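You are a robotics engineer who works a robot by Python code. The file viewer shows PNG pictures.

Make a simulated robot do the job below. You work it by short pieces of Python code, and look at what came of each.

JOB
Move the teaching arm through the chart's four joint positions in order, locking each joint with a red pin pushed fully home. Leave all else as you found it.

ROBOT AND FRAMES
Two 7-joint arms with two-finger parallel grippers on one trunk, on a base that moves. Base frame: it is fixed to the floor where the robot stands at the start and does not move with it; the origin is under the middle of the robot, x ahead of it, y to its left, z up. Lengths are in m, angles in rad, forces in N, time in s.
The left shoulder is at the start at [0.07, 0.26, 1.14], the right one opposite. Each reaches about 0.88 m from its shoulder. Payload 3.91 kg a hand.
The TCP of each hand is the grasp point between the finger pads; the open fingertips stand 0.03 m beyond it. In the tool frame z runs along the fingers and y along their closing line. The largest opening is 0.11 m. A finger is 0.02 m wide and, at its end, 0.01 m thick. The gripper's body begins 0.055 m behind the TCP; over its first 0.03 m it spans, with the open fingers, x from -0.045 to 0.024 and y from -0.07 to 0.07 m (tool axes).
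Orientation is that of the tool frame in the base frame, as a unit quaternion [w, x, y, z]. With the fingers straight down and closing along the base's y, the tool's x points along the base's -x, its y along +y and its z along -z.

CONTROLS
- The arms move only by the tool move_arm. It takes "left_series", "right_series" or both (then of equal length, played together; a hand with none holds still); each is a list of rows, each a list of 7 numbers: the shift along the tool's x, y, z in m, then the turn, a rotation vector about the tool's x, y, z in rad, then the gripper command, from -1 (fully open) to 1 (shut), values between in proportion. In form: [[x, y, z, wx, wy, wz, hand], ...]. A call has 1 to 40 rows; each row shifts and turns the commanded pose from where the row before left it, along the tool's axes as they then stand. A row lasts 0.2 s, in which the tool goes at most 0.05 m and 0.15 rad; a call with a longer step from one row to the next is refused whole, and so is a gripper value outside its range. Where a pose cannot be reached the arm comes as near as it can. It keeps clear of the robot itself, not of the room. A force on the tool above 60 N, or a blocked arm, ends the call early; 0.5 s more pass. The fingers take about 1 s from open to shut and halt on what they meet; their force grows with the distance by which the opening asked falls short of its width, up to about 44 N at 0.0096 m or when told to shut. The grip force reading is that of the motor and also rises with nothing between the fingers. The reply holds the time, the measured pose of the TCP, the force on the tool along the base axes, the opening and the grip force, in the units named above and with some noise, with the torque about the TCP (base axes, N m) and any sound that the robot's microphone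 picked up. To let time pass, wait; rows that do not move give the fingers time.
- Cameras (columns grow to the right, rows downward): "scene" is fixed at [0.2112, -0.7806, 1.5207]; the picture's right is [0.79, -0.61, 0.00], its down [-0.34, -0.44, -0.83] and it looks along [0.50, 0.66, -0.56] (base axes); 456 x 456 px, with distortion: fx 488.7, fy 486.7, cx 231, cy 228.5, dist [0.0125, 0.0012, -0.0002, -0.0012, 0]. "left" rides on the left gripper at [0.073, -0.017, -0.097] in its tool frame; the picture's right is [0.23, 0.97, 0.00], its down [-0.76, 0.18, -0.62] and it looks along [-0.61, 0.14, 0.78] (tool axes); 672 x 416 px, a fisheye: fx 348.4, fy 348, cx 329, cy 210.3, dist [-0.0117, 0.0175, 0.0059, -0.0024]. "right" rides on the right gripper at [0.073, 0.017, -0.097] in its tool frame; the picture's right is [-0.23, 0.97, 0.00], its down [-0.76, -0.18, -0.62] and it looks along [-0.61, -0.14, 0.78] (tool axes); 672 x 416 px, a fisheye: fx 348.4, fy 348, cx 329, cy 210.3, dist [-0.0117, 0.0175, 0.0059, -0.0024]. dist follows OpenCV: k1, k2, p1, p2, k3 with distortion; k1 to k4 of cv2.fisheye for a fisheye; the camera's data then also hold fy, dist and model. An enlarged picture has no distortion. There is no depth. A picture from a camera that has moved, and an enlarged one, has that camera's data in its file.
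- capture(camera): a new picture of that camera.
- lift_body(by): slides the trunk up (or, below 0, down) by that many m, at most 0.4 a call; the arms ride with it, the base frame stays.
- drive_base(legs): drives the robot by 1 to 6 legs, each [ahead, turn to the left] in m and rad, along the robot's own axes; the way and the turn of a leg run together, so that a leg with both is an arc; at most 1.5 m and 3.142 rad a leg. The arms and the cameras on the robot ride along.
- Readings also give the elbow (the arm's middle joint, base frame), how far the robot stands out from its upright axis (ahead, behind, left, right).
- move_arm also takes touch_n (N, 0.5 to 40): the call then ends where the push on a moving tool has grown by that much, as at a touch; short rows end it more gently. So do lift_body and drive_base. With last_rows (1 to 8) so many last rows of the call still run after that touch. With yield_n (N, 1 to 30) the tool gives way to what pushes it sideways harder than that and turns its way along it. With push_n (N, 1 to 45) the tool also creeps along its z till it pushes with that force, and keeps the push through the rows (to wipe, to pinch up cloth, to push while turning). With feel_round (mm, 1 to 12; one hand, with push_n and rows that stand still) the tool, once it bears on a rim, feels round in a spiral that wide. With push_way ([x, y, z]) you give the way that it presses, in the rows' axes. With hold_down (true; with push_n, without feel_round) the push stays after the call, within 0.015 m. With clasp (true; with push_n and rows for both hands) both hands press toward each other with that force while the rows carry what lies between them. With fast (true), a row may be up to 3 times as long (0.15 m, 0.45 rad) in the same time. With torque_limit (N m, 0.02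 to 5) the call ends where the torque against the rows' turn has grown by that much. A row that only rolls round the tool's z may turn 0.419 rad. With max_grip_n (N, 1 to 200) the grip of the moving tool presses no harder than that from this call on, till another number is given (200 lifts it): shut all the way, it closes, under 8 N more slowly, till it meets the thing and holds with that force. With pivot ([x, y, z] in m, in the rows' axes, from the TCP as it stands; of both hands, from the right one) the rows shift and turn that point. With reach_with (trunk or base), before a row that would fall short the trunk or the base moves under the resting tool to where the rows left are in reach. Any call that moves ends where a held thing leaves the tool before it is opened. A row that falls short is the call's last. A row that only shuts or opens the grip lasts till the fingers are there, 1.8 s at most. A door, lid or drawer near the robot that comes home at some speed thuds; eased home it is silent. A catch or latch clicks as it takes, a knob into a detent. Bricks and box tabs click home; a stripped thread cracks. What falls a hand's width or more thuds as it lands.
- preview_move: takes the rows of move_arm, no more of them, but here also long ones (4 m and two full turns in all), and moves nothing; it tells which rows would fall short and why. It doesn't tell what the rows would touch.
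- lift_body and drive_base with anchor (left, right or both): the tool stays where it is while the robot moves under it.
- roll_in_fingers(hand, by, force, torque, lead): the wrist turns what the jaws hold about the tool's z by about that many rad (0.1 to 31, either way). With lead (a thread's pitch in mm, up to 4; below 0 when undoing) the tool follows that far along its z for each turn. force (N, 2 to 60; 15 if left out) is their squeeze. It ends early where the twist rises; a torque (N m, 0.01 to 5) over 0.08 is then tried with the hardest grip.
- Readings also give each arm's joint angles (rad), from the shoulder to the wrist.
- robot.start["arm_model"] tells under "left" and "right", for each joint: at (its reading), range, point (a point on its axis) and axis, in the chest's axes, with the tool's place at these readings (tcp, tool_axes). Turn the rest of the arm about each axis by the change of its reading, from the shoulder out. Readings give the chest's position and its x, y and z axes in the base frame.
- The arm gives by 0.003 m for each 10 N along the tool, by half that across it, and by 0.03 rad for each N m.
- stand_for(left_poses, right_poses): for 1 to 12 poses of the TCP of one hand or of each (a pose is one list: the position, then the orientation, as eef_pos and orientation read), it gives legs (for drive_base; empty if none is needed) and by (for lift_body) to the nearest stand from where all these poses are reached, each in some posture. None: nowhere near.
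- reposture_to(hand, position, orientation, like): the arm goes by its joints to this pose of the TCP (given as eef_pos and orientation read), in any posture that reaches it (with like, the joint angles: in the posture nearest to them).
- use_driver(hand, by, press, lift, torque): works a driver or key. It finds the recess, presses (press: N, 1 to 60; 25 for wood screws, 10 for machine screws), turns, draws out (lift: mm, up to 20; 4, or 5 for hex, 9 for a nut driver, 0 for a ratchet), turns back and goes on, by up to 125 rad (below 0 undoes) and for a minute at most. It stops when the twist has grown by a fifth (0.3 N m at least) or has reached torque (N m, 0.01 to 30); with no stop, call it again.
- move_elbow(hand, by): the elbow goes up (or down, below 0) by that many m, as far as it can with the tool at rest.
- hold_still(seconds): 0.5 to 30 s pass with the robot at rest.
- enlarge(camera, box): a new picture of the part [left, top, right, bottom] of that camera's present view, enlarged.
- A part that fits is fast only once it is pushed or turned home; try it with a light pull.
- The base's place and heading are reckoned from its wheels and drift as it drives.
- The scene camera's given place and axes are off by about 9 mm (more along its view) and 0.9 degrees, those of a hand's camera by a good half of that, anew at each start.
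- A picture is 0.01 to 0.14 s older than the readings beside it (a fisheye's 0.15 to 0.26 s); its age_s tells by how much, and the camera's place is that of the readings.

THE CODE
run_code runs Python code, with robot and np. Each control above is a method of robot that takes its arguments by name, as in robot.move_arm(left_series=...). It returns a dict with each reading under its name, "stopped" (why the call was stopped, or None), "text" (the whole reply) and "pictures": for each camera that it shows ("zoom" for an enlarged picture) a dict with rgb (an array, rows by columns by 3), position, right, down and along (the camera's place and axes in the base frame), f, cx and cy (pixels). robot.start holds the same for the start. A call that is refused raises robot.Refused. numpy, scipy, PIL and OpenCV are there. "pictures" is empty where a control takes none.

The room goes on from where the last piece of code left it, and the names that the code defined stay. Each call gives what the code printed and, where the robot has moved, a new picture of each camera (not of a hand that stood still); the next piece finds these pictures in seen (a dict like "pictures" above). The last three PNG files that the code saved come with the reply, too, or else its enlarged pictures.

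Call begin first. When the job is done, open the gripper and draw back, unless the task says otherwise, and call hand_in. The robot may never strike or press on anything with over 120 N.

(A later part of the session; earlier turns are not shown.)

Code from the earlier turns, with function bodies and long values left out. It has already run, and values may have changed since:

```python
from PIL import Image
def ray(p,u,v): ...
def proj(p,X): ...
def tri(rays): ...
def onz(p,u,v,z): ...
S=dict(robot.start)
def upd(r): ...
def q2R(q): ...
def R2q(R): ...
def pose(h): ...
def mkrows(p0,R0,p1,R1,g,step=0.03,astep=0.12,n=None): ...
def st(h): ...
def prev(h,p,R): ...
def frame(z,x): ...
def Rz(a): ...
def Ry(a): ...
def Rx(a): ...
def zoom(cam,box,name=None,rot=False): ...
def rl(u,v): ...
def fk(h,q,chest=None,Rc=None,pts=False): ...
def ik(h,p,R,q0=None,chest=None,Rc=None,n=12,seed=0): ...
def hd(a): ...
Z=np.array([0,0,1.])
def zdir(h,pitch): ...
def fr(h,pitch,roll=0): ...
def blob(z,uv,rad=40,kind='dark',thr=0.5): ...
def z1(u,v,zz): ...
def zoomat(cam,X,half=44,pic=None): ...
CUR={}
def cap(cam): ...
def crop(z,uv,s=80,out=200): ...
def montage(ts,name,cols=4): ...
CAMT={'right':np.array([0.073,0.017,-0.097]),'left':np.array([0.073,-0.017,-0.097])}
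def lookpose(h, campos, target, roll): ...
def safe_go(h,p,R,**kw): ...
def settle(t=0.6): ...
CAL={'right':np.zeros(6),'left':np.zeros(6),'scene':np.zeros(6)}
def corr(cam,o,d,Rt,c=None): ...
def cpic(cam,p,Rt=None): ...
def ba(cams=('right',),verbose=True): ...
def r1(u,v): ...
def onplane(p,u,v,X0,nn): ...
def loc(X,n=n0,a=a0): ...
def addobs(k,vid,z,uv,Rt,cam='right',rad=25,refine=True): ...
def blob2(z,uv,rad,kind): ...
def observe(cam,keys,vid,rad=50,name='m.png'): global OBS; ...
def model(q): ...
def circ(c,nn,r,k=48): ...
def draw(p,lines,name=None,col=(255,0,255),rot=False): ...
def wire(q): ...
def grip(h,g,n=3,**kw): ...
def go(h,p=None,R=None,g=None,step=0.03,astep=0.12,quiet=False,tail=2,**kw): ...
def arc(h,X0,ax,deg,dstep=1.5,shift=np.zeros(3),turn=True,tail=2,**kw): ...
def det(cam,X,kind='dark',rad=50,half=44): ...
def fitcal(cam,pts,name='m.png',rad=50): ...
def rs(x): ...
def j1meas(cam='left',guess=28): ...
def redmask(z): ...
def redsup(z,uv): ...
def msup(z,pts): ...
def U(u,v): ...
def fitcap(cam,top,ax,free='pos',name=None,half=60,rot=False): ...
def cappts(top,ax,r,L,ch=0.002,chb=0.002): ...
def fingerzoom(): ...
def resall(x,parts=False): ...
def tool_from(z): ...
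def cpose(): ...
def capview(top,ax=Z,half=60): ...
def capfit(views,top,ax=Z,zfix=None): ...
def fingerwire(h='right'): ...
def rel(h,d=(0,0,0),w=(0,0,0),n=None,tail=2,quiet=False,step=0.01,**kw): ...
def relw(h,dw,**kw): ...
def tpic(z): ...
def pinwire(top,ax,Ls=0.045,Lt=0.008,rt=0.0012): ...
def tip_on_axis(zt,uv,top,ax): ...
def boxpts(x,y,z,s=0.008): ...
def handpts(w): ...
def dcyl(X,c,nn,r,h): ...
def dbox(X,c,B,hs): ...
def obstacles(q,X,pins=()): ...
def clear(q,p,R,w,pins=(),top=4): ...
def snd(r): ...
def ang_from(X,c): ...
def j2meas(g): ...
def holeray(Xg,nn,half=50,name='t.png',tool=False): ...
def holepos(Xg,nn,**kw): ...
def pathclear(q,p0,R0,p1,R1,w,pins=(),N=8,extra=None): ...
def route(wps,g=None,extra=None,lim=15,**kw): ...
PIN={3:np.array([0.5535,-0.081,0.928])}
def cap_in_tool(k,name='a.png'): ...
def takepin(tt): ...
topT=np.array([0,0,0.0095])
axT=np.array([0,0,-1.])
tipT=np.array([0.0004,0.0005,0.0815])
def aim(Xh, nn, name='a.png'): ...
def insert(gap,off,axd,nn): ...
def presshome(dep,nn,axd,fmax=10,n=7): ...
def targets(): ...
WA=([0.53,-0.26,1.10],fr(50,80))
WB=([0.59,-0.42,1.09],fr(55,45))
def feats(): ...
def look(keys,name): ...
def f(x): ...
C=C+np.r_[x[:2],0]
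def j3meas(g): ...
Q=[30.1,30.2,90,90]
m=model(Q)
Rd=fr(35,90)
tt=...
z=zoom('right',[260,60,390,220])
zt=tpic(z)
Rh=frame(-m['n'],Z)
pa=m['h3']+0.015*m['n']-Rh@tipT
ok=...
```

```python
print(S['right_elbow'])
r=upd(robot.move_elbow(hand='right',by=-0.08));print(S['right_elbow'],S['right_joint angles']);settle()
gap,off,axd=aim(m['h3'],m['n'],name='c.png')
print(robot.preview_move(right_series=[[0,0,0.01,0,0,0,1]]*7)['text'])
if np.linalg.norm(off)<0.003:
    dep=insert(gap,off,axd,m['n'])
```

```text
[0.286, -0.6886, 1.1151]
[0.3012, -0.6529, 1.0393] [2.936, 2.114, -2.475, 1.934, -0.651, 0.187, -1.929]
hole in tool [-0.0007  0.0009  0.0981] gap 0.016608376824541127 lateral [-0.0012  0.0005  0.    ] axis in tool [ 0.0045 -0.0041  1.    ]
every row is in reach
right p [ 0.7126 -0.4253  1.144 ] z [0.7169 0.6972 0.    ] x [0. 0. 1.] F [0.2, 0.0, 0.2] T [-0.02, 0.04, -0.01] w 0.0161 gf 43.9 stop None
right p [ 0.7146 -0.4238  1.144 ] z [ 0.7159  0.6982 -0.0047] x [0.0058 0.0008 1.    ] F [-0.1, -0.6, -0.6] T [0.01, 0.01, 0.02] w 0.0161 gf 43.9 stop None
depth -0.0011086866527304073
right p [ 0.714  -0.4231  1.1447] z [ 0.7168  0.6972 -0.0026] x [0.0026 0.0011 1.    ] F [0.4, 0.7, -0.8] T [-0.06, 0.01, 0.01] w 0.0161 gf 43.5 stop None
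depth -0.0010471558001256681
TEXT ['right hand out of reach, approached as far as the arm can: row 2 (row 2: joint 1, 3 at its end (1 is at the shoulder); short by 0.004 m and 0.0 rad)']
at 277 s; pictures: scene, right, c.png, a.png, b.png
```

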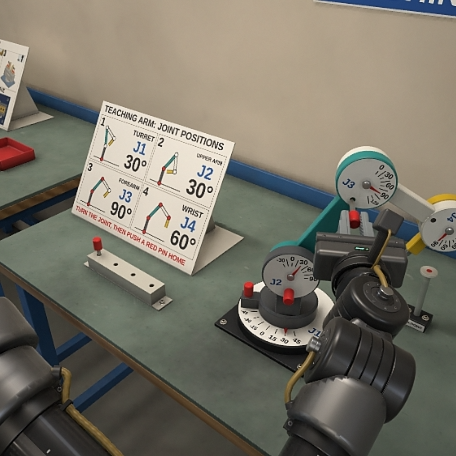

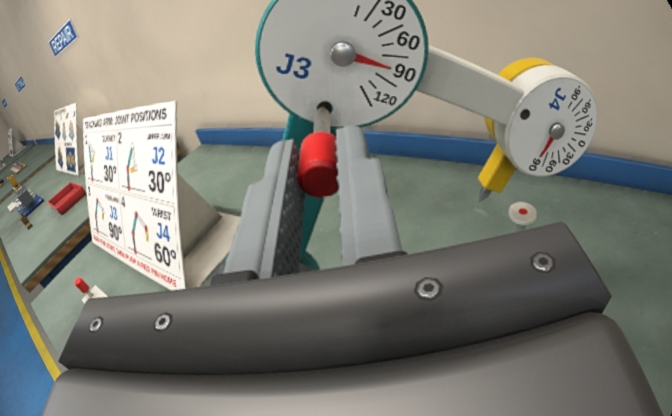

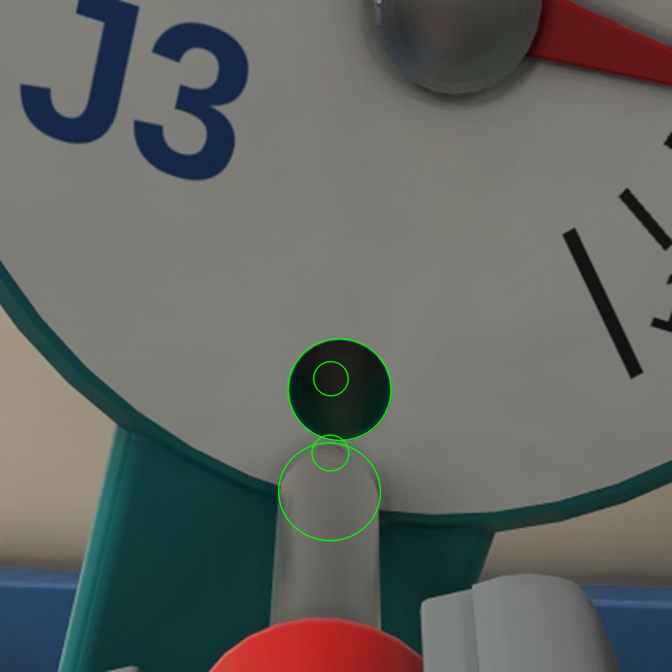

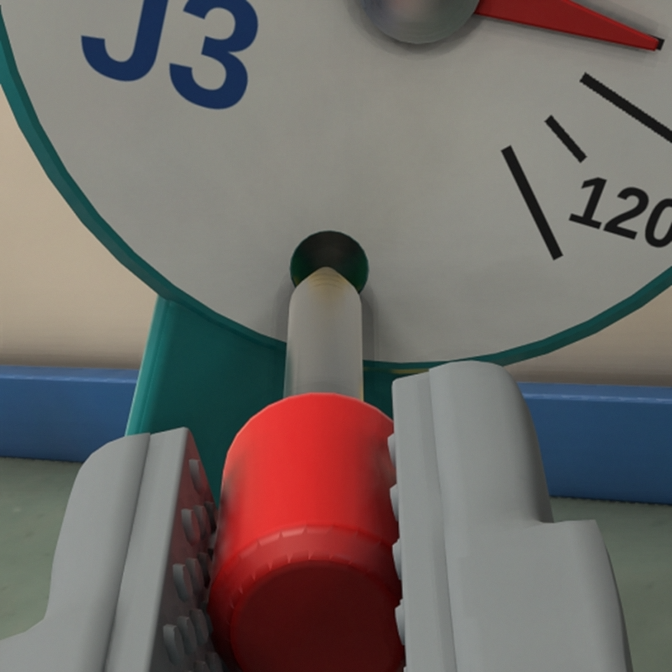

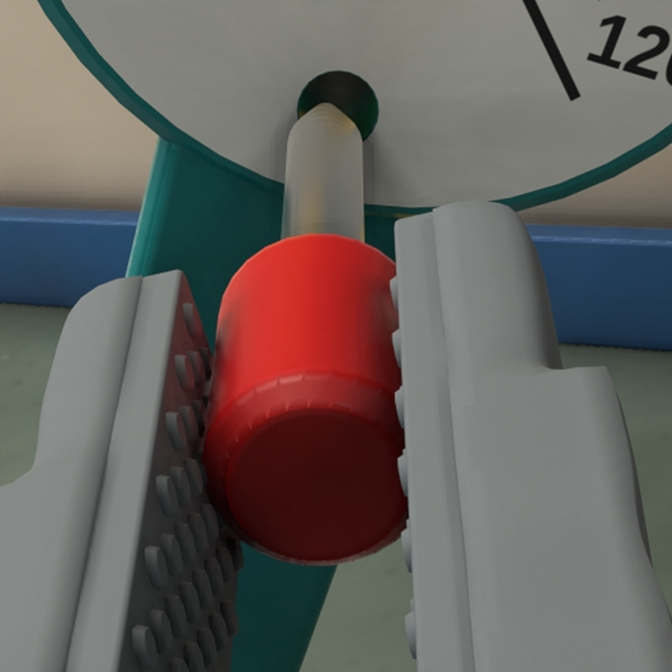

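```python
r=rel('right',(0,0,-0.025),step=0.005,tail=3);snd(r)
print(S['right_elbow'],S['right_joint angles'])
for i in range(3):
    r=upd(robot.move_elbow(hand='right',by=0.08));print(S['right_elbow'],S['right_joint angles'],r['stopped']);snd(r)
    if S['right_joint angles'][0]<1.9: break
settle();st('right')
```

```text
right p [ 0.6946 -0.4411  1.1449] z [ 0.7159  0.6982 -0.0021] x [ 0.0032 -0.0002  1.    ] F [0.0, -0.1, 0.3] T [-0.06, 0.0, 0.0] w 0.0161 gf 44.3 stop None
[0.2799, -0.6726, 1.073] [2.747, 2.04, -2.443, 1.95, -0.476, 0.225, -1.883]
[0.2762, -0.7026, 1.1584] [2.246, 1.848, -2.307, 1.958, -0.044, 0.25, -1.765] None
[0.2947, -0.703, 1.2381] [1.236, 1.74, -1.634, 1.951, 0.363, 0.237, -1.662] None
right p [ 0.6945 -0.441   1.145 ] z [0.7169 0.6972 0.    ] x [0. 0. 1.] F [0.8, 0.5, -0.1] T [0.01, 0.0, 0.01] w 0.0161 gf 44.2 stop None
at 282 s; pictures: scene, right
```

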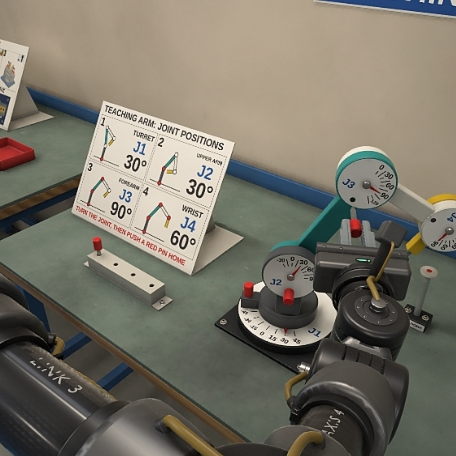

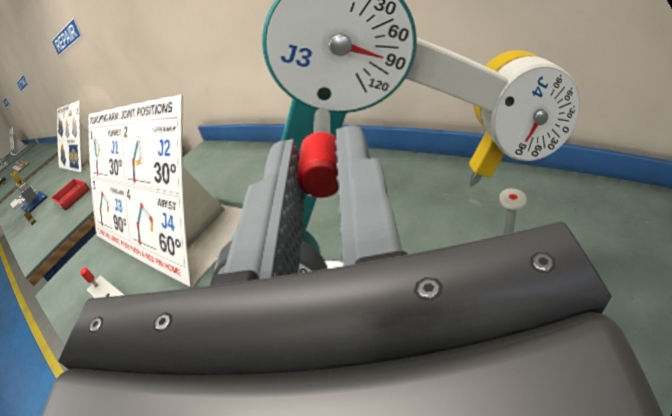

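```python
tipT=np.array([0.0001,0.0003,0.0812])
r=rel('right',(0,0,0.012),step=0.004,tail=3)
gap,off,axd=aim(m['h3'],m['n'],name='c.png')
if np.linalg.norm(off)<0.003:
    dep=insert(gap,off,axd,m['n']);print(S['right_joint angles'])
```

```text
right p [ 0.7038 -0.4323  1.1452] z [ 0.7159  0.6982 -0.0021] x [ 0.0032 -0.0002  1.    ] F [0.7, 0.8, -1.1] T [-0.01, 0.01, 0.01] w 0.0161 gf 44.4 stop None
hole in tool [-0.      0.0018  0.094 ] gap 0.012806775694849892 lateral [-0.0002  0.0015  0.    ] axis in tool [ 0.0032 -0.003   1.    ]
right p [ 0.7121 -0.4273  1.1451] z [ 0.715   0.6991 -0.    ] x [-0.  0.  1.] F [0.9, -0.7, 0.5] T [-0.05, 0.01, -0.02] w 0.0161 gf 43.7 stop None
right p [ 0.7251 -0.4135  1.1449] z [0.7178 0.6963 0.0005] x [ 0.0005 -0.0013  1.    ] F [0.1, -1.1, -0.1] T [0.06, -0.09, -0.07] w 0.0161 gf 43.8 stop None
depth 0.01556444013908256
right p [ 0.7446 -0.3943  1.1454] z [0.7159 0.6982 0.0005] x [ 0.0005 -0.0013  1.    ] F [0.2, -0.6, 0.5] T [0.04, -0.04, -0.02] w 0.0161 gf 44.3 stop None
depth 0.04293022667808286
[1.25, 1.578, -1.567, 1.878, 0.293, 0.141, -1.663]
at 291 s; pictures: scene, right, c.png, a.png, b.png
```

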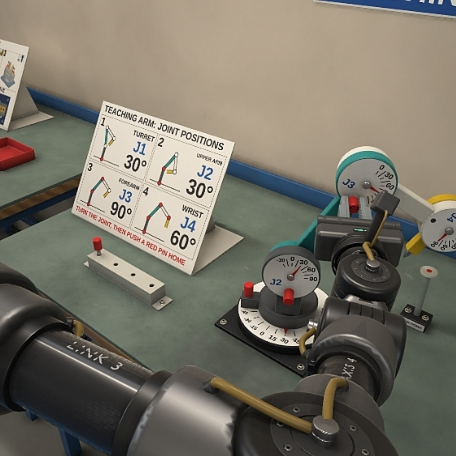

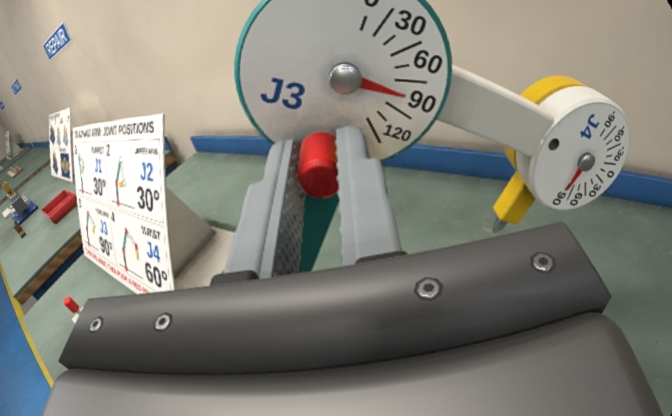

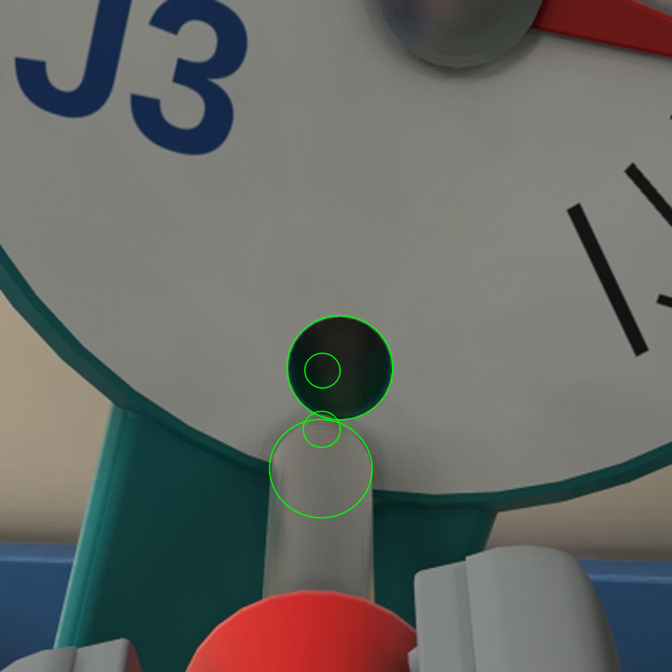

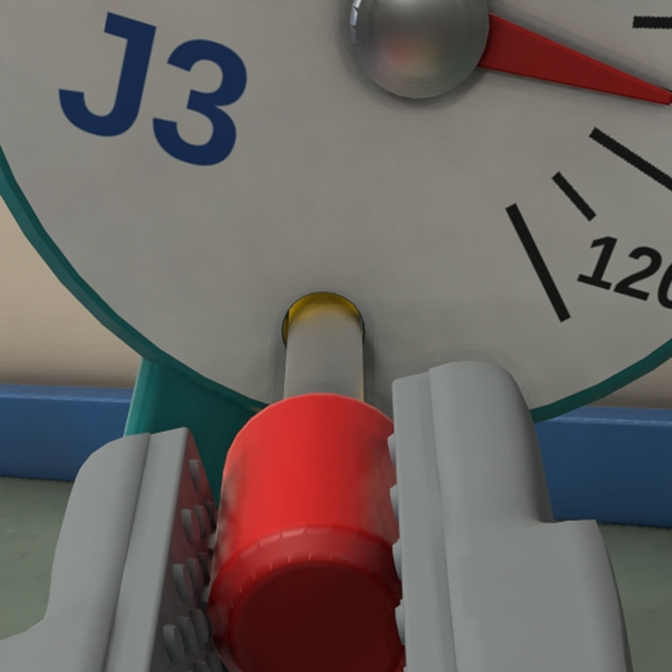

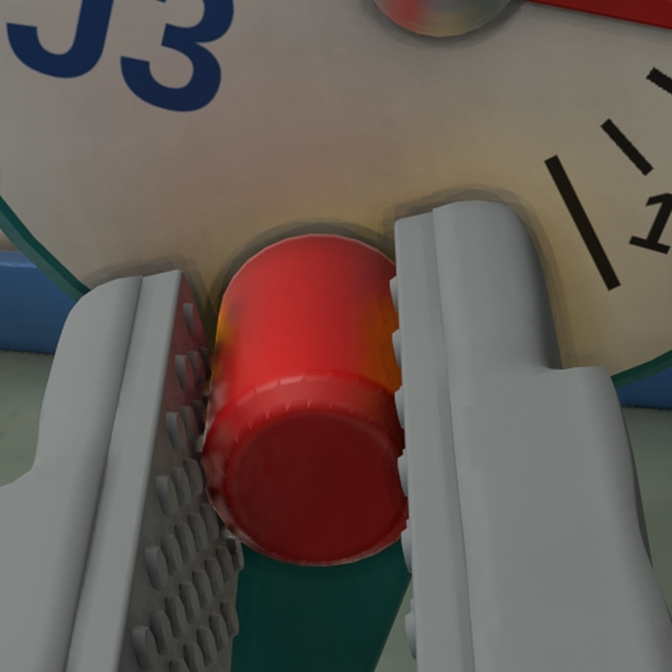

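```python
presshome(dep,m['n'],axd,fmax=9)
z=zoom('right',[260,90,390,220],'b.png')
```

```text
depth 0.0463 push 0.6 [0.6, -1.5, 0.7] None
depth 0.0472 push 1.3 [-0.8, -1.1, 0.3] None
depth 0.0472 push 6.2 [-4.4, -4.3, -0.1] None
depth 0.0482 push 7.7 [-5.4, -5.5, -0.1] None
depth 0.0486 push 12.0 [-8.9, -8.0, 0.1] None
at 298 s; pictures: scene, right, b.png
```

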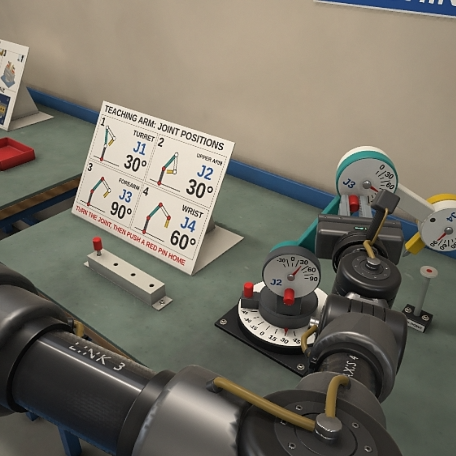

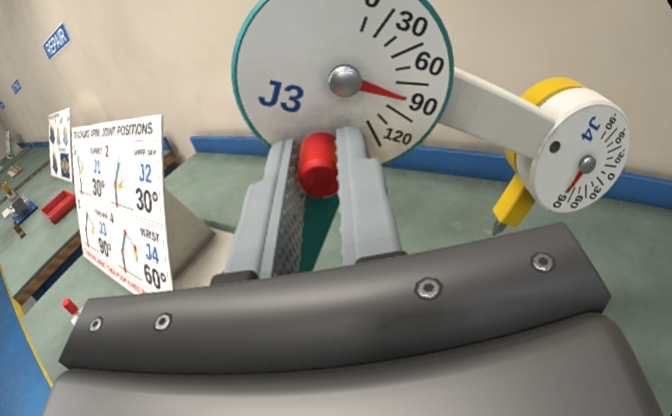

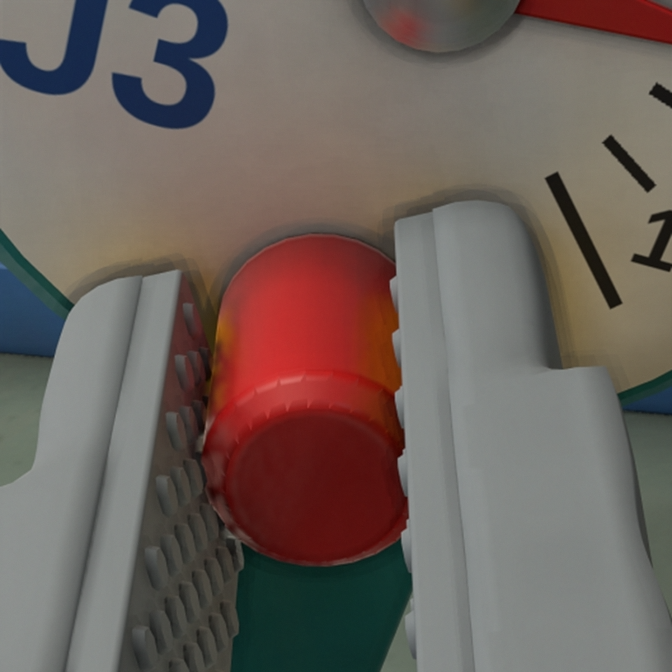

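```python
r=rel('right',-0.003*axd,step=0.002)
r=grip('right',0.2,4)
r=rel('right',-0.07*axd,step=0.01,tail=3)
PINS=[1,2,3]
cap('right');z=zoom('right',[260,30,390,160],'b.png')
pl4=m['c4']-0.016*m['n']+0.068*m['u4'];R5=frame(-m['n'],-m['u4'])
print(clear(Q,pl4,R5,0.044,PINS,6));mm=model([30.1,30.2,90,60]);print(clear([30.1,30.2,90,60],mm['c4']-0.016*m['n']+0.068*mm['u4'],frame(-m['n'],-mm['u4']),0.044,PINS,6))
ok=route([(m['c4']+0.11*m['n']-0.02*Z,fr(44,0,15)),(pl4+0.09*m['n'],R5)])
settle();cap('right');z=cpic('right',zoom('right',[200,0,460,260]))
def boxwire(c,B,hs):
    L=[]
    for ax in range(3):
        o=[i for i in range(3) if i!=ax]
        for s1 in(-1,1):
            for s2 in(-1,1):
                b=c+s1*hs[o[0]]*B[:,o[0]]+s2*hs[o[1]]*B[:,o[1]];L.append([b-hs[ax]*B[:,ax],b+hs[ax]*B[:,ax]])
    return L
draw(z,boxwire(m['c4']-0.037*m['n']+0.063*m['u4'],frame(m['u4'],m['n']),(0.01,0.011,0.022))+[circ(m['h4'],m['n'],0.0045),circ(m['c4'],m['n'],0.043),circ(m['tip'],m['u4'],0.002)],'a.png');
```

```text
right p [ 0.7485 -0.3903  1.145 ] z [ 0.7172  0.6968 -0.0002] x [ 0.0024 -0.0021  1.    ] F [-5.0, -5.7, -0.8] T [0.02, -0.02, 0.04] w 0.0161 gf 43.4 stop None
right p [ 0.7484 -0.3908  1.1448] z [ 0.715   0.6991 -0.    ] x [-0.  0.  1.] F [0.4, -0.2, -0.4] T [-0.03, 0.0, 0.0] w 0.0445 gf 0.0 stop None
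right p [ 0.7002 -0.4363  1.1449] z [ 0.7181  0.6959 -0.0008] x [ 0.0018 -0.0008  1.    ] F [0.4, -0.6, 0.0] T [0.0, -0.02, 0.0] w 0.0445 gf 0.0 stop None
[(10, 'fing', 'link4'), (16, 'fing', 'hub4'), (17, 'fing', 'hub4b'), (33, 'fing', 'pick'), (39, 'body', 'hub4'), (41, 'fing', 'link3')]
[(10, 'fing', 'link4'), (16, 'fing', 'hub4'), (17, 'fing', 'hub4b'), (39, 'body', 'hub4'), (43, 'fing', 'pick'), (45, 'fing', 'link3')]
clear (38, 'fing', 'pin3')
right p [ 0.8259 -0.5471  1.0676] z [0.7177 0.6963 0.0002] x [ 0.1819 -0.1878  0.9652] F [-0.7, -0.3, -0.6] T [-0.01, -0.03, 0.03] w 0.0445 gf 0.1 stop None
[1.03, 1.358, -1.574, 1.023, 0.668, 0.705, -1.079]
clear (48, 'fing', 'hub4')
right p [ 0.8283 -0.4945  1.0283] z [ 0.7169  0.6972 -0.0034] x [ 0.3534 -0.3591  0.8638] F [-0.5, 0.2, 0.1] T [-0.01, -0.03, 0.03] w 0.0445 gf 0.1 stop None
[1.021, 1.307, -1.644, 1.126, 0.682, 0.564, -0.901]
at 307 s; pictures: scene, right, b.png, a.png
```

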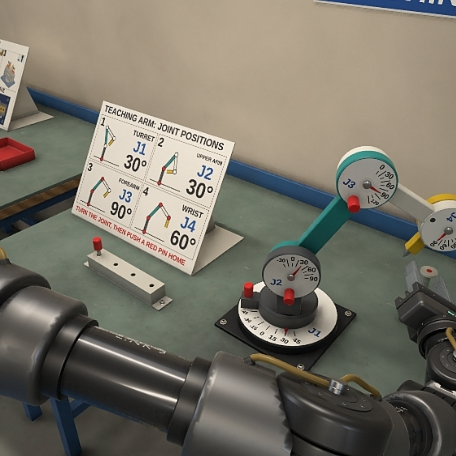

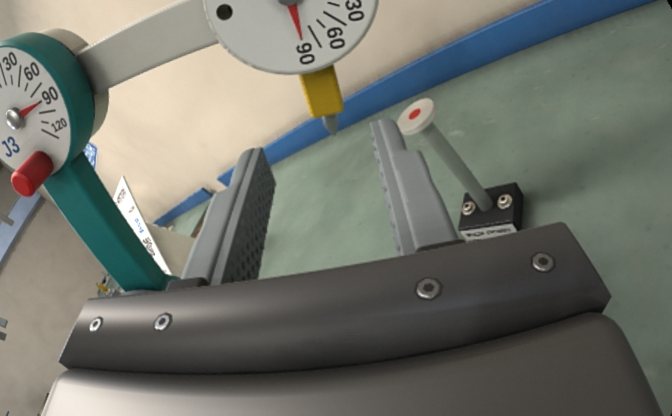

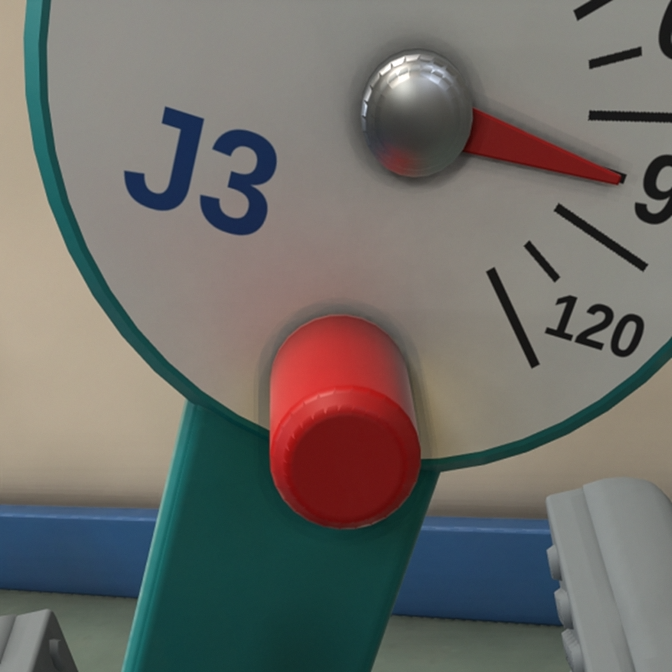

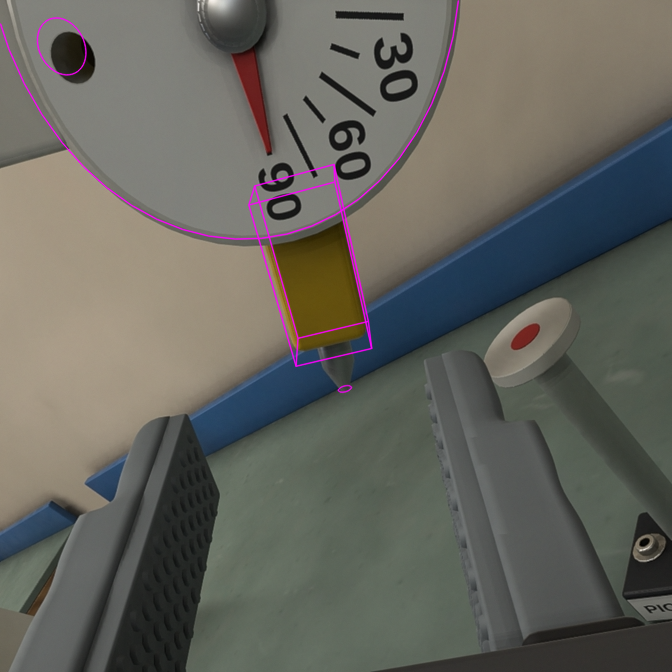

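```python
Xp=onplane(z,525,336,C-0.036*m['n'],m['n']);print('pick',(Xp-C)@m['a'],Xp[2])
X=holepos(m['h4'],m['n'],half=40);d4=X-m['h4'];print(d4@m['a'],d4[2])
r=go('right',pl4+0.04*m['n']+d4+0.003*(-m['u4']),R5,step=0.01,touch_n=5,tail=3)
cap('right');z=cpic('right',zoom('right',[220,0,440,220]))
c4=m['c4']+d4
draw(z,boxwire(c4-0.037*m['n']+0.06*m['u4'],frame(m['u4'],m['n']),(0.01,0.0105,0.02))+[circ(c4,m['n'],0.044),circ(m['tip']+d4,m['u4'],0.002)],'a.png');
```

```text
pick 0.24651051908784735 0.9771304189227488
0.00011207747200437962 -0.002521849287202338
right p [ 0.8658 -0.4595  1.0311] z [0.7131 0.7011 0.0007] x [ 0.3522 -0.3592  0.8643] F [0.1, -0.2, -0.3] T [0.03, 0.02, 0.0] w 0.0445 gf 0.0 stop None
at 310 s; pictures: scene, right, t.png, a.png
```

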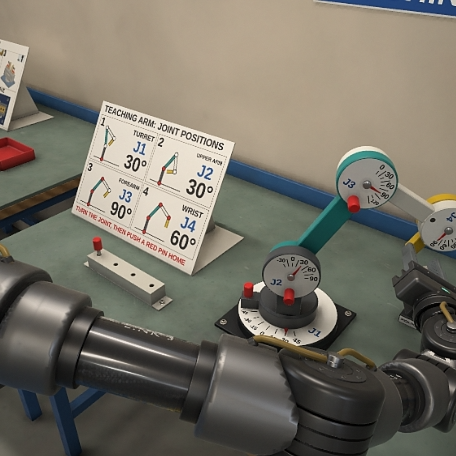

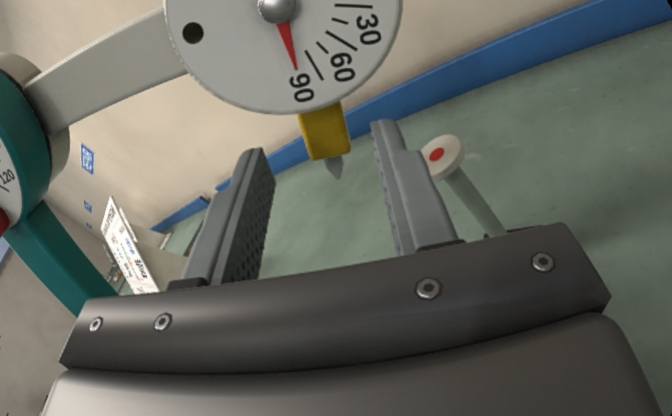

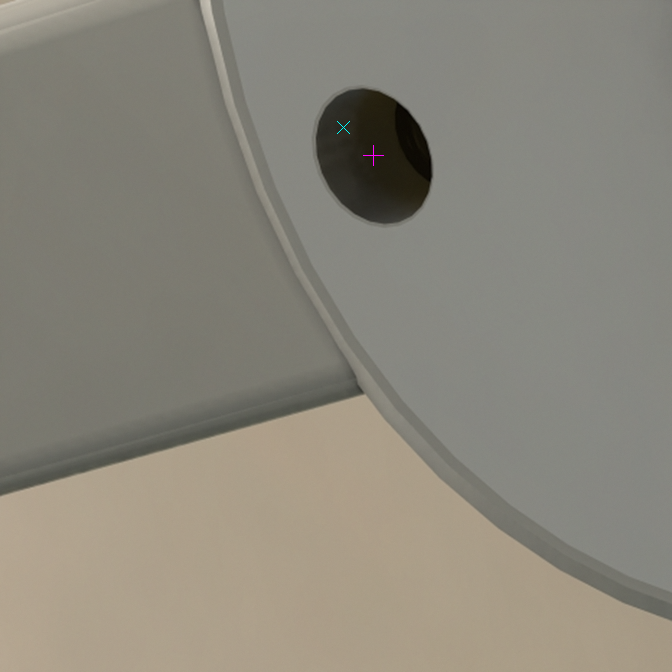

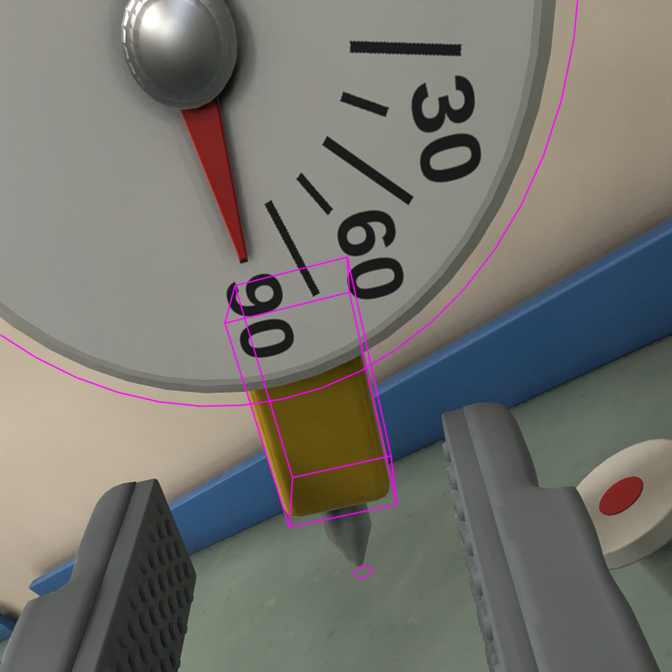

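```python
r=rel('right',(0.0005,0,0.041),step=0.006,touch_n=4,tail=3)
if not r['stopped']:
    r=grip('right',1.0,4,max_grip_n=20);settle();st('right')
    c4=m['c4']+0.6*d4
    r=arc('right',c4,-m['n'],-10,1.0,touch_n=15)
    cap('right');z=zoom('right',[200,0,460,260],'a.png')
```

```text
right p [ 0.8945 -0.4307  1.0315] z [0.7119 0.7022 0.0025] x [ 0.351  -0.359   0.8648] F [-0.5, 0.3, 1.1] T [-0.03, 0.04, -0.01] w 0.0445 gf 0.0 stop None
right p [ 0.895  -0.4308  1.031 ] z [0.7124 0.7017 0.0002] x [ 0.3537 -0.3593  0.8636] F [-1.8, 0.8, -0.3] T [0.04, -0.01, 0.02] w 0.0215 gf 17.4 stop None
right p [ 0.8951 -0.4315  1.0307] z [ 0.7118  0.7023 -0.0009] x [ 0.3552 -0.3588  0.8632] F [-1.5, 0.4, 0.8] T [-0.06, -0.02, 0.02] w 0.0215 gf 17.4 stop None
right p [ 0.9015 -0.4367  1.0264] z [0.7071 0.7071 0.0022] x [ 0.244  -0.247   0.9378] F [1.6, -1.5, 0.4] T [0.0, 0.13, 0.07] w 0.0215 gf 17.1 stop None
  torque about axis -0.03135693731812341
at 319 s; pictures: scene, right, a.png
```

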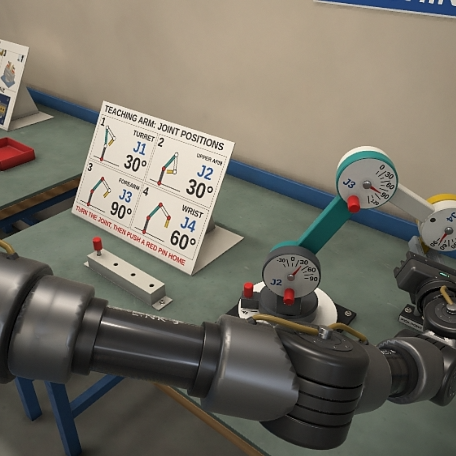

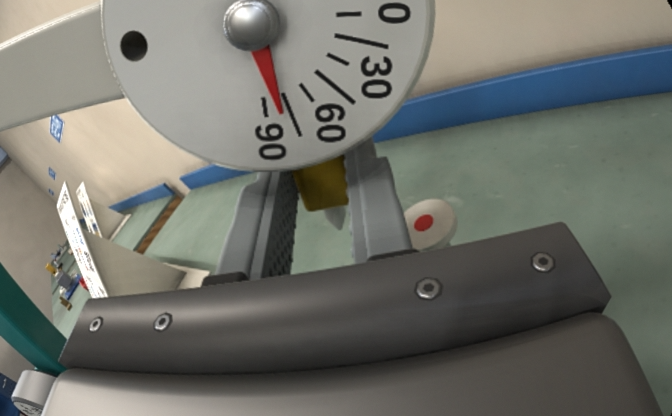

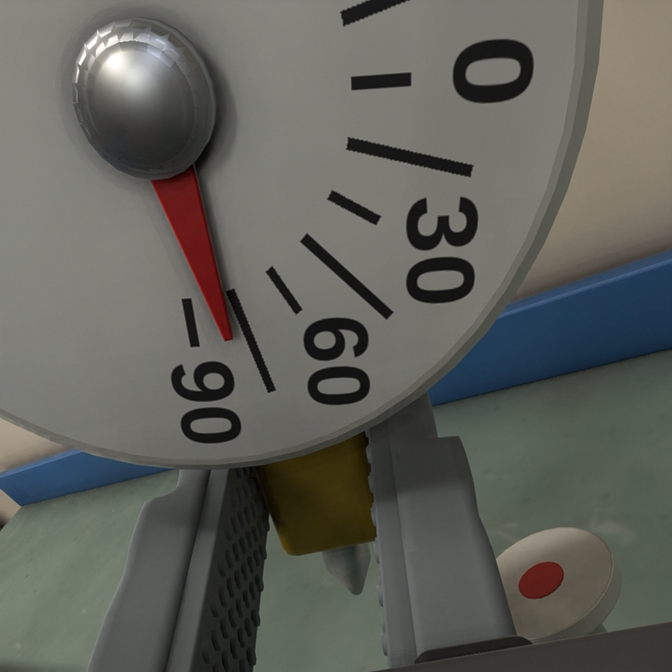

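```python
r=arc('right',c4,-m['n'],-17.5,1.0,touch_n=12,tail=4);snd(r);print(S['right_joint angles'])
cap('right');z=zoom('right',[215,0,365,150],'a.png')
```

```text
right p [ 0.9146 -0.4513  1.0221] z [ 0.7111  0.7031 -0.0019] x [ 0.0374 -0.0351  0.9987] F [1.6, -1.5, -0.6] T [-0.08, 0.12, 0.05] w 0.0214 gf 16.9 stop None
  torque about axis -0.1175956071674707
[1.086, 0.97, -1.616, 0.592, 0.674, 0.742, -1.241]
at 324 s; pictures: scene, right, a.png
```

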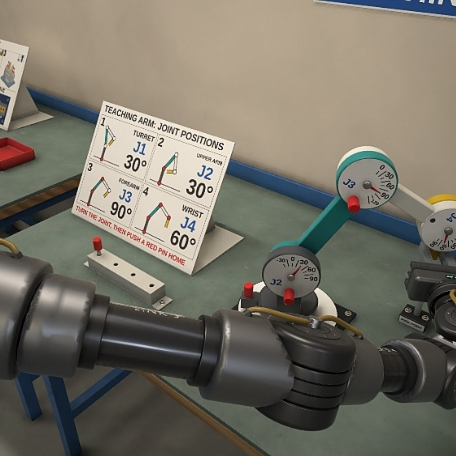

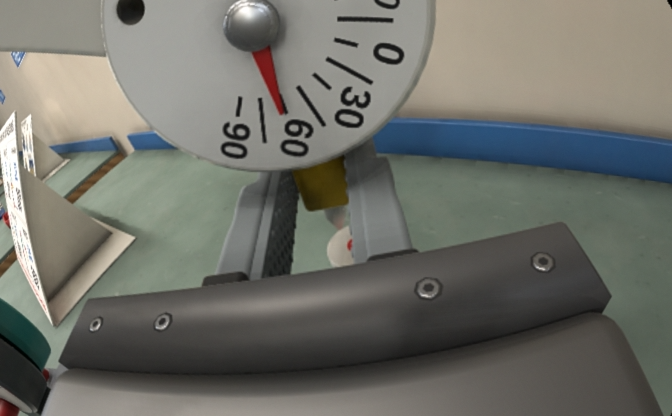

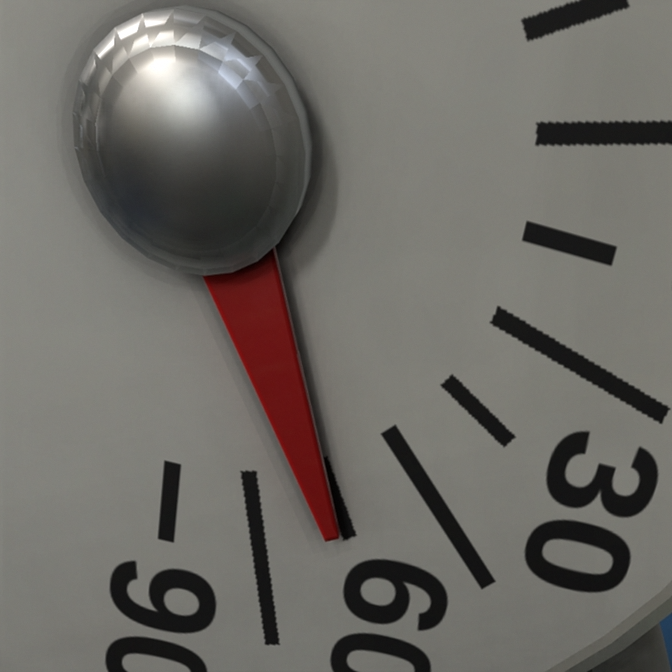

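```python
r=arc('right',c4,-m['n'],-2.2,0.4,tail=4)
cap('right');z=zoom('right',[215,0,365,150],'a.png')
r=grip('right',0.2,4)
r=rel('right',(0,0,-0.10),step=0.01,tail=3)
Q=[30.6,30.2,90.4,60];m=model(Q)
# camera on the J4 axis, to read the pointer without parallax
Rh=frame(-m['n'],Z);pv=m['c4']+0.19*m['n']-Rh@(CAMT['right']+CAL['right'][:3])
Rv=fr(44.9,-15);pv=m['c4']+0.19*m['n']-Rv@(CAMT['right']+CAL['right'][:3]);print(pv)
ok=route([(pv,Rv)]);settle();cap('right');z=zoomat('right',m['c4'],80,pic=cpic('right',CUR['right']));Image.fromarray(z['rgb']).save('b.png')
```

```text
right p [ 0.9164 -0.453   1.0227] z [ 0.7074  0.7068 -0.0017] x [ 0.0114 -0.0091  0.9999] F [-0.3, -0.6, -0.9] T [0.1, 0.0, 0.0] w 0.0215 gf 17.0 stop None
  torque about axis 0.05529415690112954
right p [ 0.9173 -0.453   1.0234] z [ 0.7141  0.7    -0.001 ] x [ 0.0042 -0.0029  1.    ] F [-0.2, -1.6, -0.2] T [-0.04, 0.01, 0.02] w 0.0437 gf 0.1 stop None
right p [ 0.8455 -0.5234  1.0231] z [ 0.715   0.6991 -0.0005] x [ 0.0048 -0.0042  1.    ] F [0.7, 0.5, 0.2] T [-0.04, 0.01, 0.01] w 0.0437 gf 0.1 stop None
[ 0.8375 -0.5067  1.0457]
clear (46, 'fing', 'hub4')
right p [ 0.8393 -0.5069  1.0449] z [0.6801 0.6869 0.2563] x [-0.1786 -0.1839  0.9666] F [0.4, 0.5, 0.1] T [-0.01, 0.01, 0.01] w 0.0437 gf 0.1 stop None
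[0.798, 1.091, -1.374, 0.724, 1.07, 0.717, -1.136]
at 332 s; pictures: scene, right, a.png, b.png
```

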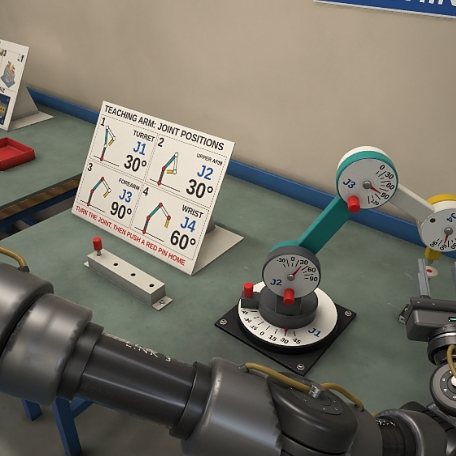

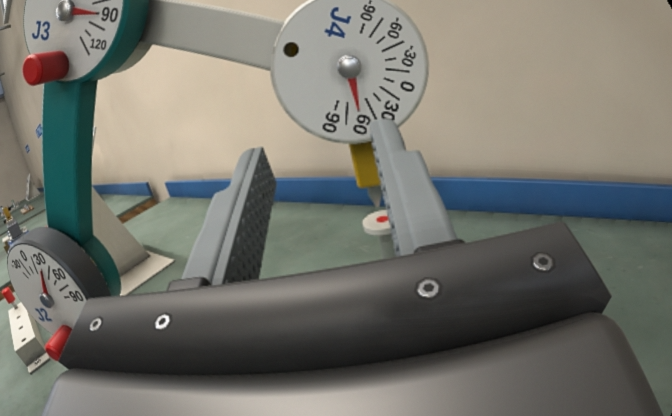

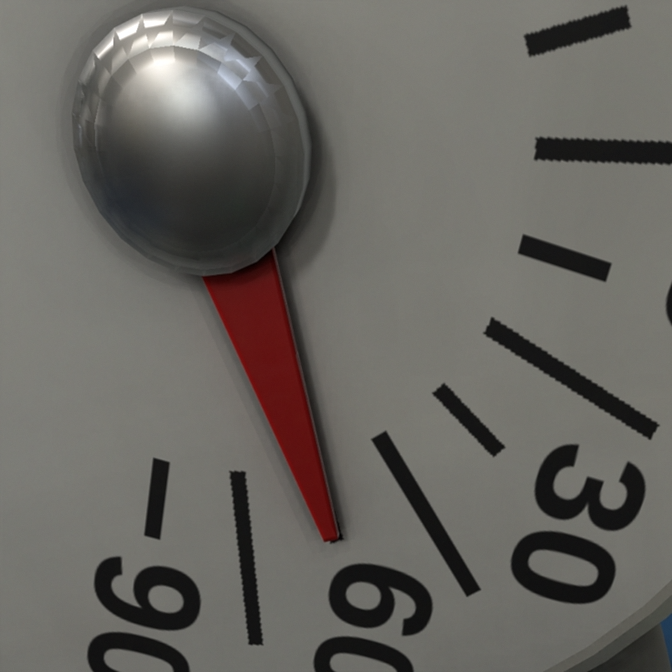

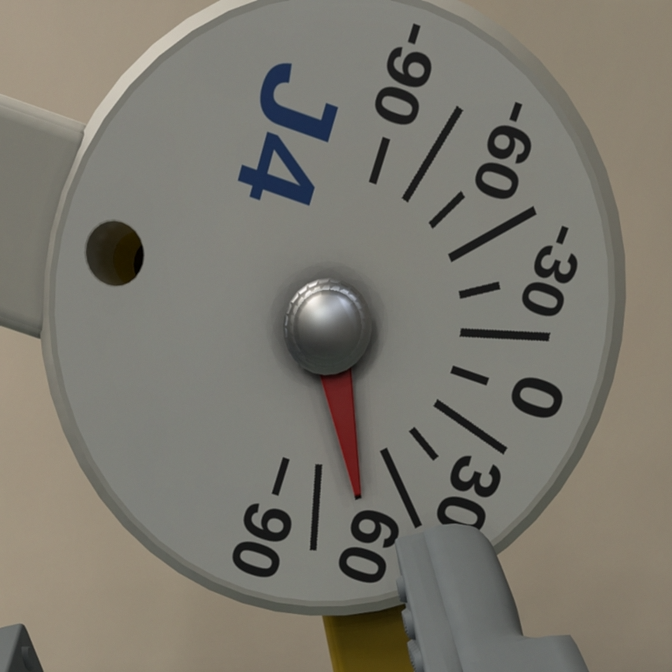

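```python
ok=route([([0.76,-0.57,1.09],fr(46,5)),WB,WA,([0.51,-0.04,1.05],Rd),(PIN[0]+0.05*Z,Rd)],g=0.3)
if ok:
    tt=cap_in_tool(0)
    r=rel('right',tt-np.array([0,0,0.036]),tail=4)
    tt=cap_in_tool(0)
```

```text
clear (45, 'fing', 'hub4')
right p [ 0.7591 -0.5691  1.0905] z [ 0.6957  0.7134 -0.084 ] x [0.0566 0.0622 0.9965] F [0.6, -0.2, -0.6] T [0.0, 0.01, 0.05] w 0.0387 gf 0.0 stop None
[1.093, 1.602, -1.609, 1.321, 0.506, 0.707, -1.466]
clear (112, 'fing', 'hub2')
right p [ 0.5885 -0.4225  1.0911] z [ 0.4081  0.5747 -0.7093] x [0.4067 0.5812 0.7049] F [-0.1, -1.0, -0.1] T [0.03, 0.01, 0.01] w 0.0387 gf 0.0 stop None
[1.033, 1.819, -0.932, 2.206, -0.791, 0.25, -1.587]
clear (92, 'fing', 'hub2')
right p [ 0.5286 -0.2586  1.0996] z [ 0.1121  0.1408 -0.9837] x [0.6272 0.7578 0.1799] F [-0.1, 0.1, 0.9] T [-0.01, 0.01, 0.01] w 0.0387 gf 0.0 stop None
[2.121, 0.941, -1.707, 2.402, -1.428, 0.302, -0.621]
clear (117, 'fing', 'hub2')
right p [ 0.5106 -0.0404  1.0493] z [-0.002  -0.0069 -1.    ] x [ 0.8175  0.5759 -0.0056] F [-1.0, -0.6, 0.5] T [0.03, -0.03, 0.0] w 0.0387 gf 0.1 stop None
[2.04, 0.213, -1.906, 1.939, -1.196, 0.349, -0.129]
clear (99, 'fing', 'table')
right p [0.5123 0.0793 0.981 ] z [ 0.0025 -0.0013 -1.    ] x [0.8211 0.5708 0.0013] F [0.2, -0.5, 0.5] T [-0.03, 0.0, 0.01] w 0.0387 gf 0.1 stop None
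[1.874, -0.106, -1.97, 1.503, -1.159, 0.326, -0.216]
cap [0.5155 0.0799 0.9289] rms 0.5983797574054084
in tool [0.0027 0.0003 0.052 ] vertical in tool [ 0.0011 -0.0001 -1.    ]
right p [0.515  0.08   0.9626] z [ 0.0025 -0.0013 -1.    ] x [0.8211 0.5708 0.0013] F [-0.7, -0.7, -0.1] T [0.0, -0.01, 0.02] w 0.0387 gf 0.1 stop None
cap [0.5155 0.0807 0.9269] rms 0.681657028212143
in tool [ 0.0003 -0.0002  0.0351] vertical in tool [ 0.0006  0.002  -1.    ]
at 346 s; pictures: scene, right, a.png
```

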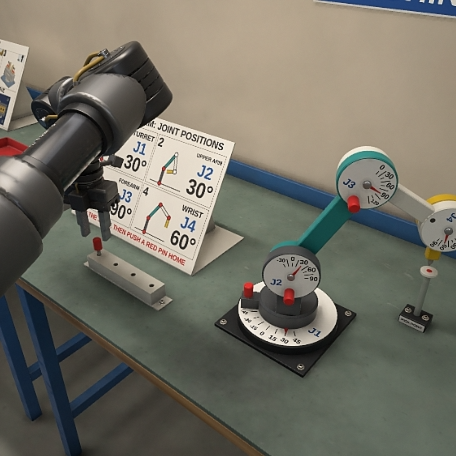

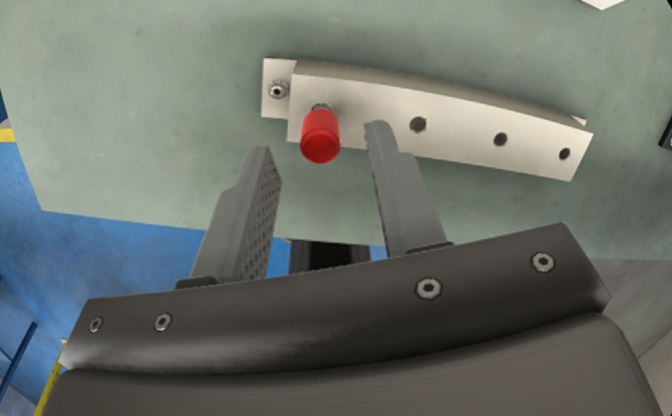

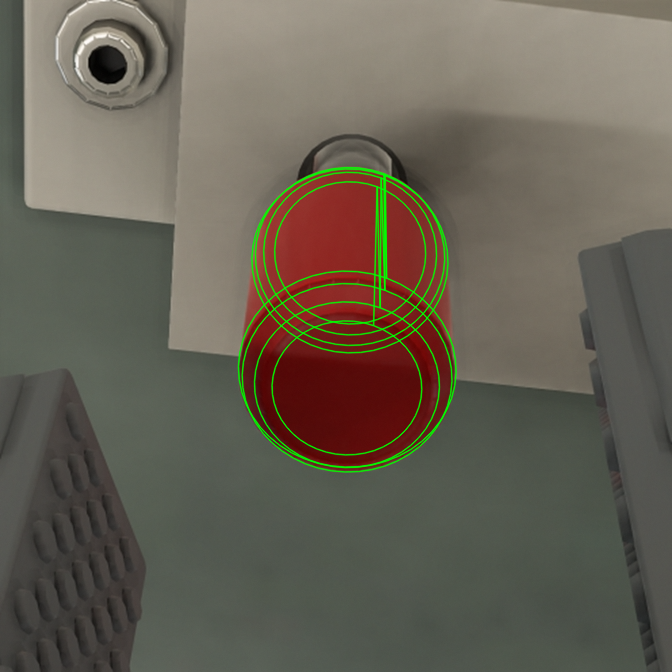

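```python
ok=takepin(tt)
cap('right');z=zoom('right',[260,60,390,220]);zt=tpic(z)
draw(zt,pinwire(topT+[0.0001,0.0003,0],axT,0.046,0.008,0.0015),'b.png',col=(0,255,0))
Rh=frame(-m['n'],-m['u3']);pa=m['h4']+0.016*m['n']-Rh@tipT
if ok and 0.015<S['right_grip_width']<0.018:
    ok=route([([0.52,-0.04,1.05],Rd),WA,([0.58,-0.43,1.11],fr(55,45))],extra=tipT,lim=12)
    print(S['right_elbow'])
    ok=ok and route([([0.74,-0.56,1.10],fr(46,8,-25))],extra=tipT,lim=12)
    print(S['right_elbow'])
```

```text
right p [0.5146 0.0803 0.9375] z [ 0.0025 -0.0013 -1.    ] x [0.8211 0.5708 0.0013] F [0.4, -0.2, -0.4] T [0.0, 0.01, 0.01] w 0.0387 gf 0.1 stop None
right p [0.5155 0.0788 0.9371] z [ 0.0025 -0.0013 -1.    ] x [0.8211 0.5708 0.0013] F [-0.5, 1.0, -0.2] T [0.0, 0.0, 0.01] w 0.0164 gf 44.1 stop None
right p [0.5151 0.0812 0.9977] z [ 0.0025 -0.0013 -1.    ] x [0.8211 0.5708 0.0013] F [0.0, 0.4, 0.3] T [0.0, 0.0, 0.02] w 0.0164 gf 43.6 stop None
clear (67, 'tip', 'table')
right p [ 0.5197 -0.0418  1.0495] z [-0.0056  0.0045 -1.    ] x [ 0.8175  0.576  -0.002 ] F [0.4, 0.8, -0.2] T [0.03, -0.03, -0.01] w 0.0164 gf 44.4 stop None
[2.028, 0.229, -1.906, 1.916, -1.203, 0.344, -0.164]
clear (118, 'tip', 'table')
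right p [ 0.5291 -0.2592  1.099 ] z [ 0.1187  0.1321 -0.9841] x [0.6337 0.753  0.1775] F [0.1, -0.4, -0.3] T [-0.03, 0.02, -0.01] w 0.0164 gf 44.2 stop None
[2.339, 0.899, -2.021, 2.4, -1.241, 0.29, -0.618]
clear (88, 'tip', 'hub2')
right p [ 0.5798 -0.4292  1.1101] z [ 0.4024  0.5813 -0.7072] x [0.4099 0.5764 0.707 ] F [0.4, 0.5, -0.1] T [-0.04, 0.01, 0.01] w 0.0164 gf 44.2 stop None
[2.436, 1.782, -1.89, 2.196, -1.306, 0.276, -1.602]
[0.2992, -0.699, 1.1764]
clear (86, 'tip', 'hub2')
right p [ 0.7397 -0.5615  1.1003] z [ 0.6876  0.7125 -0.1395] x [-0.2176  0.3856  0.8966] F [0.5, -0.7, 0.0] T [-0.03, 0.0, 0.0] w 0.0164 gf 44.5 stop None
[2.47, 1.801, -2.407, 1.459, -0.361, 0.661, -2.361]
[0.3042, -0.696, 1.1512]
at 360 s; pictures: scene, right, b.png
```

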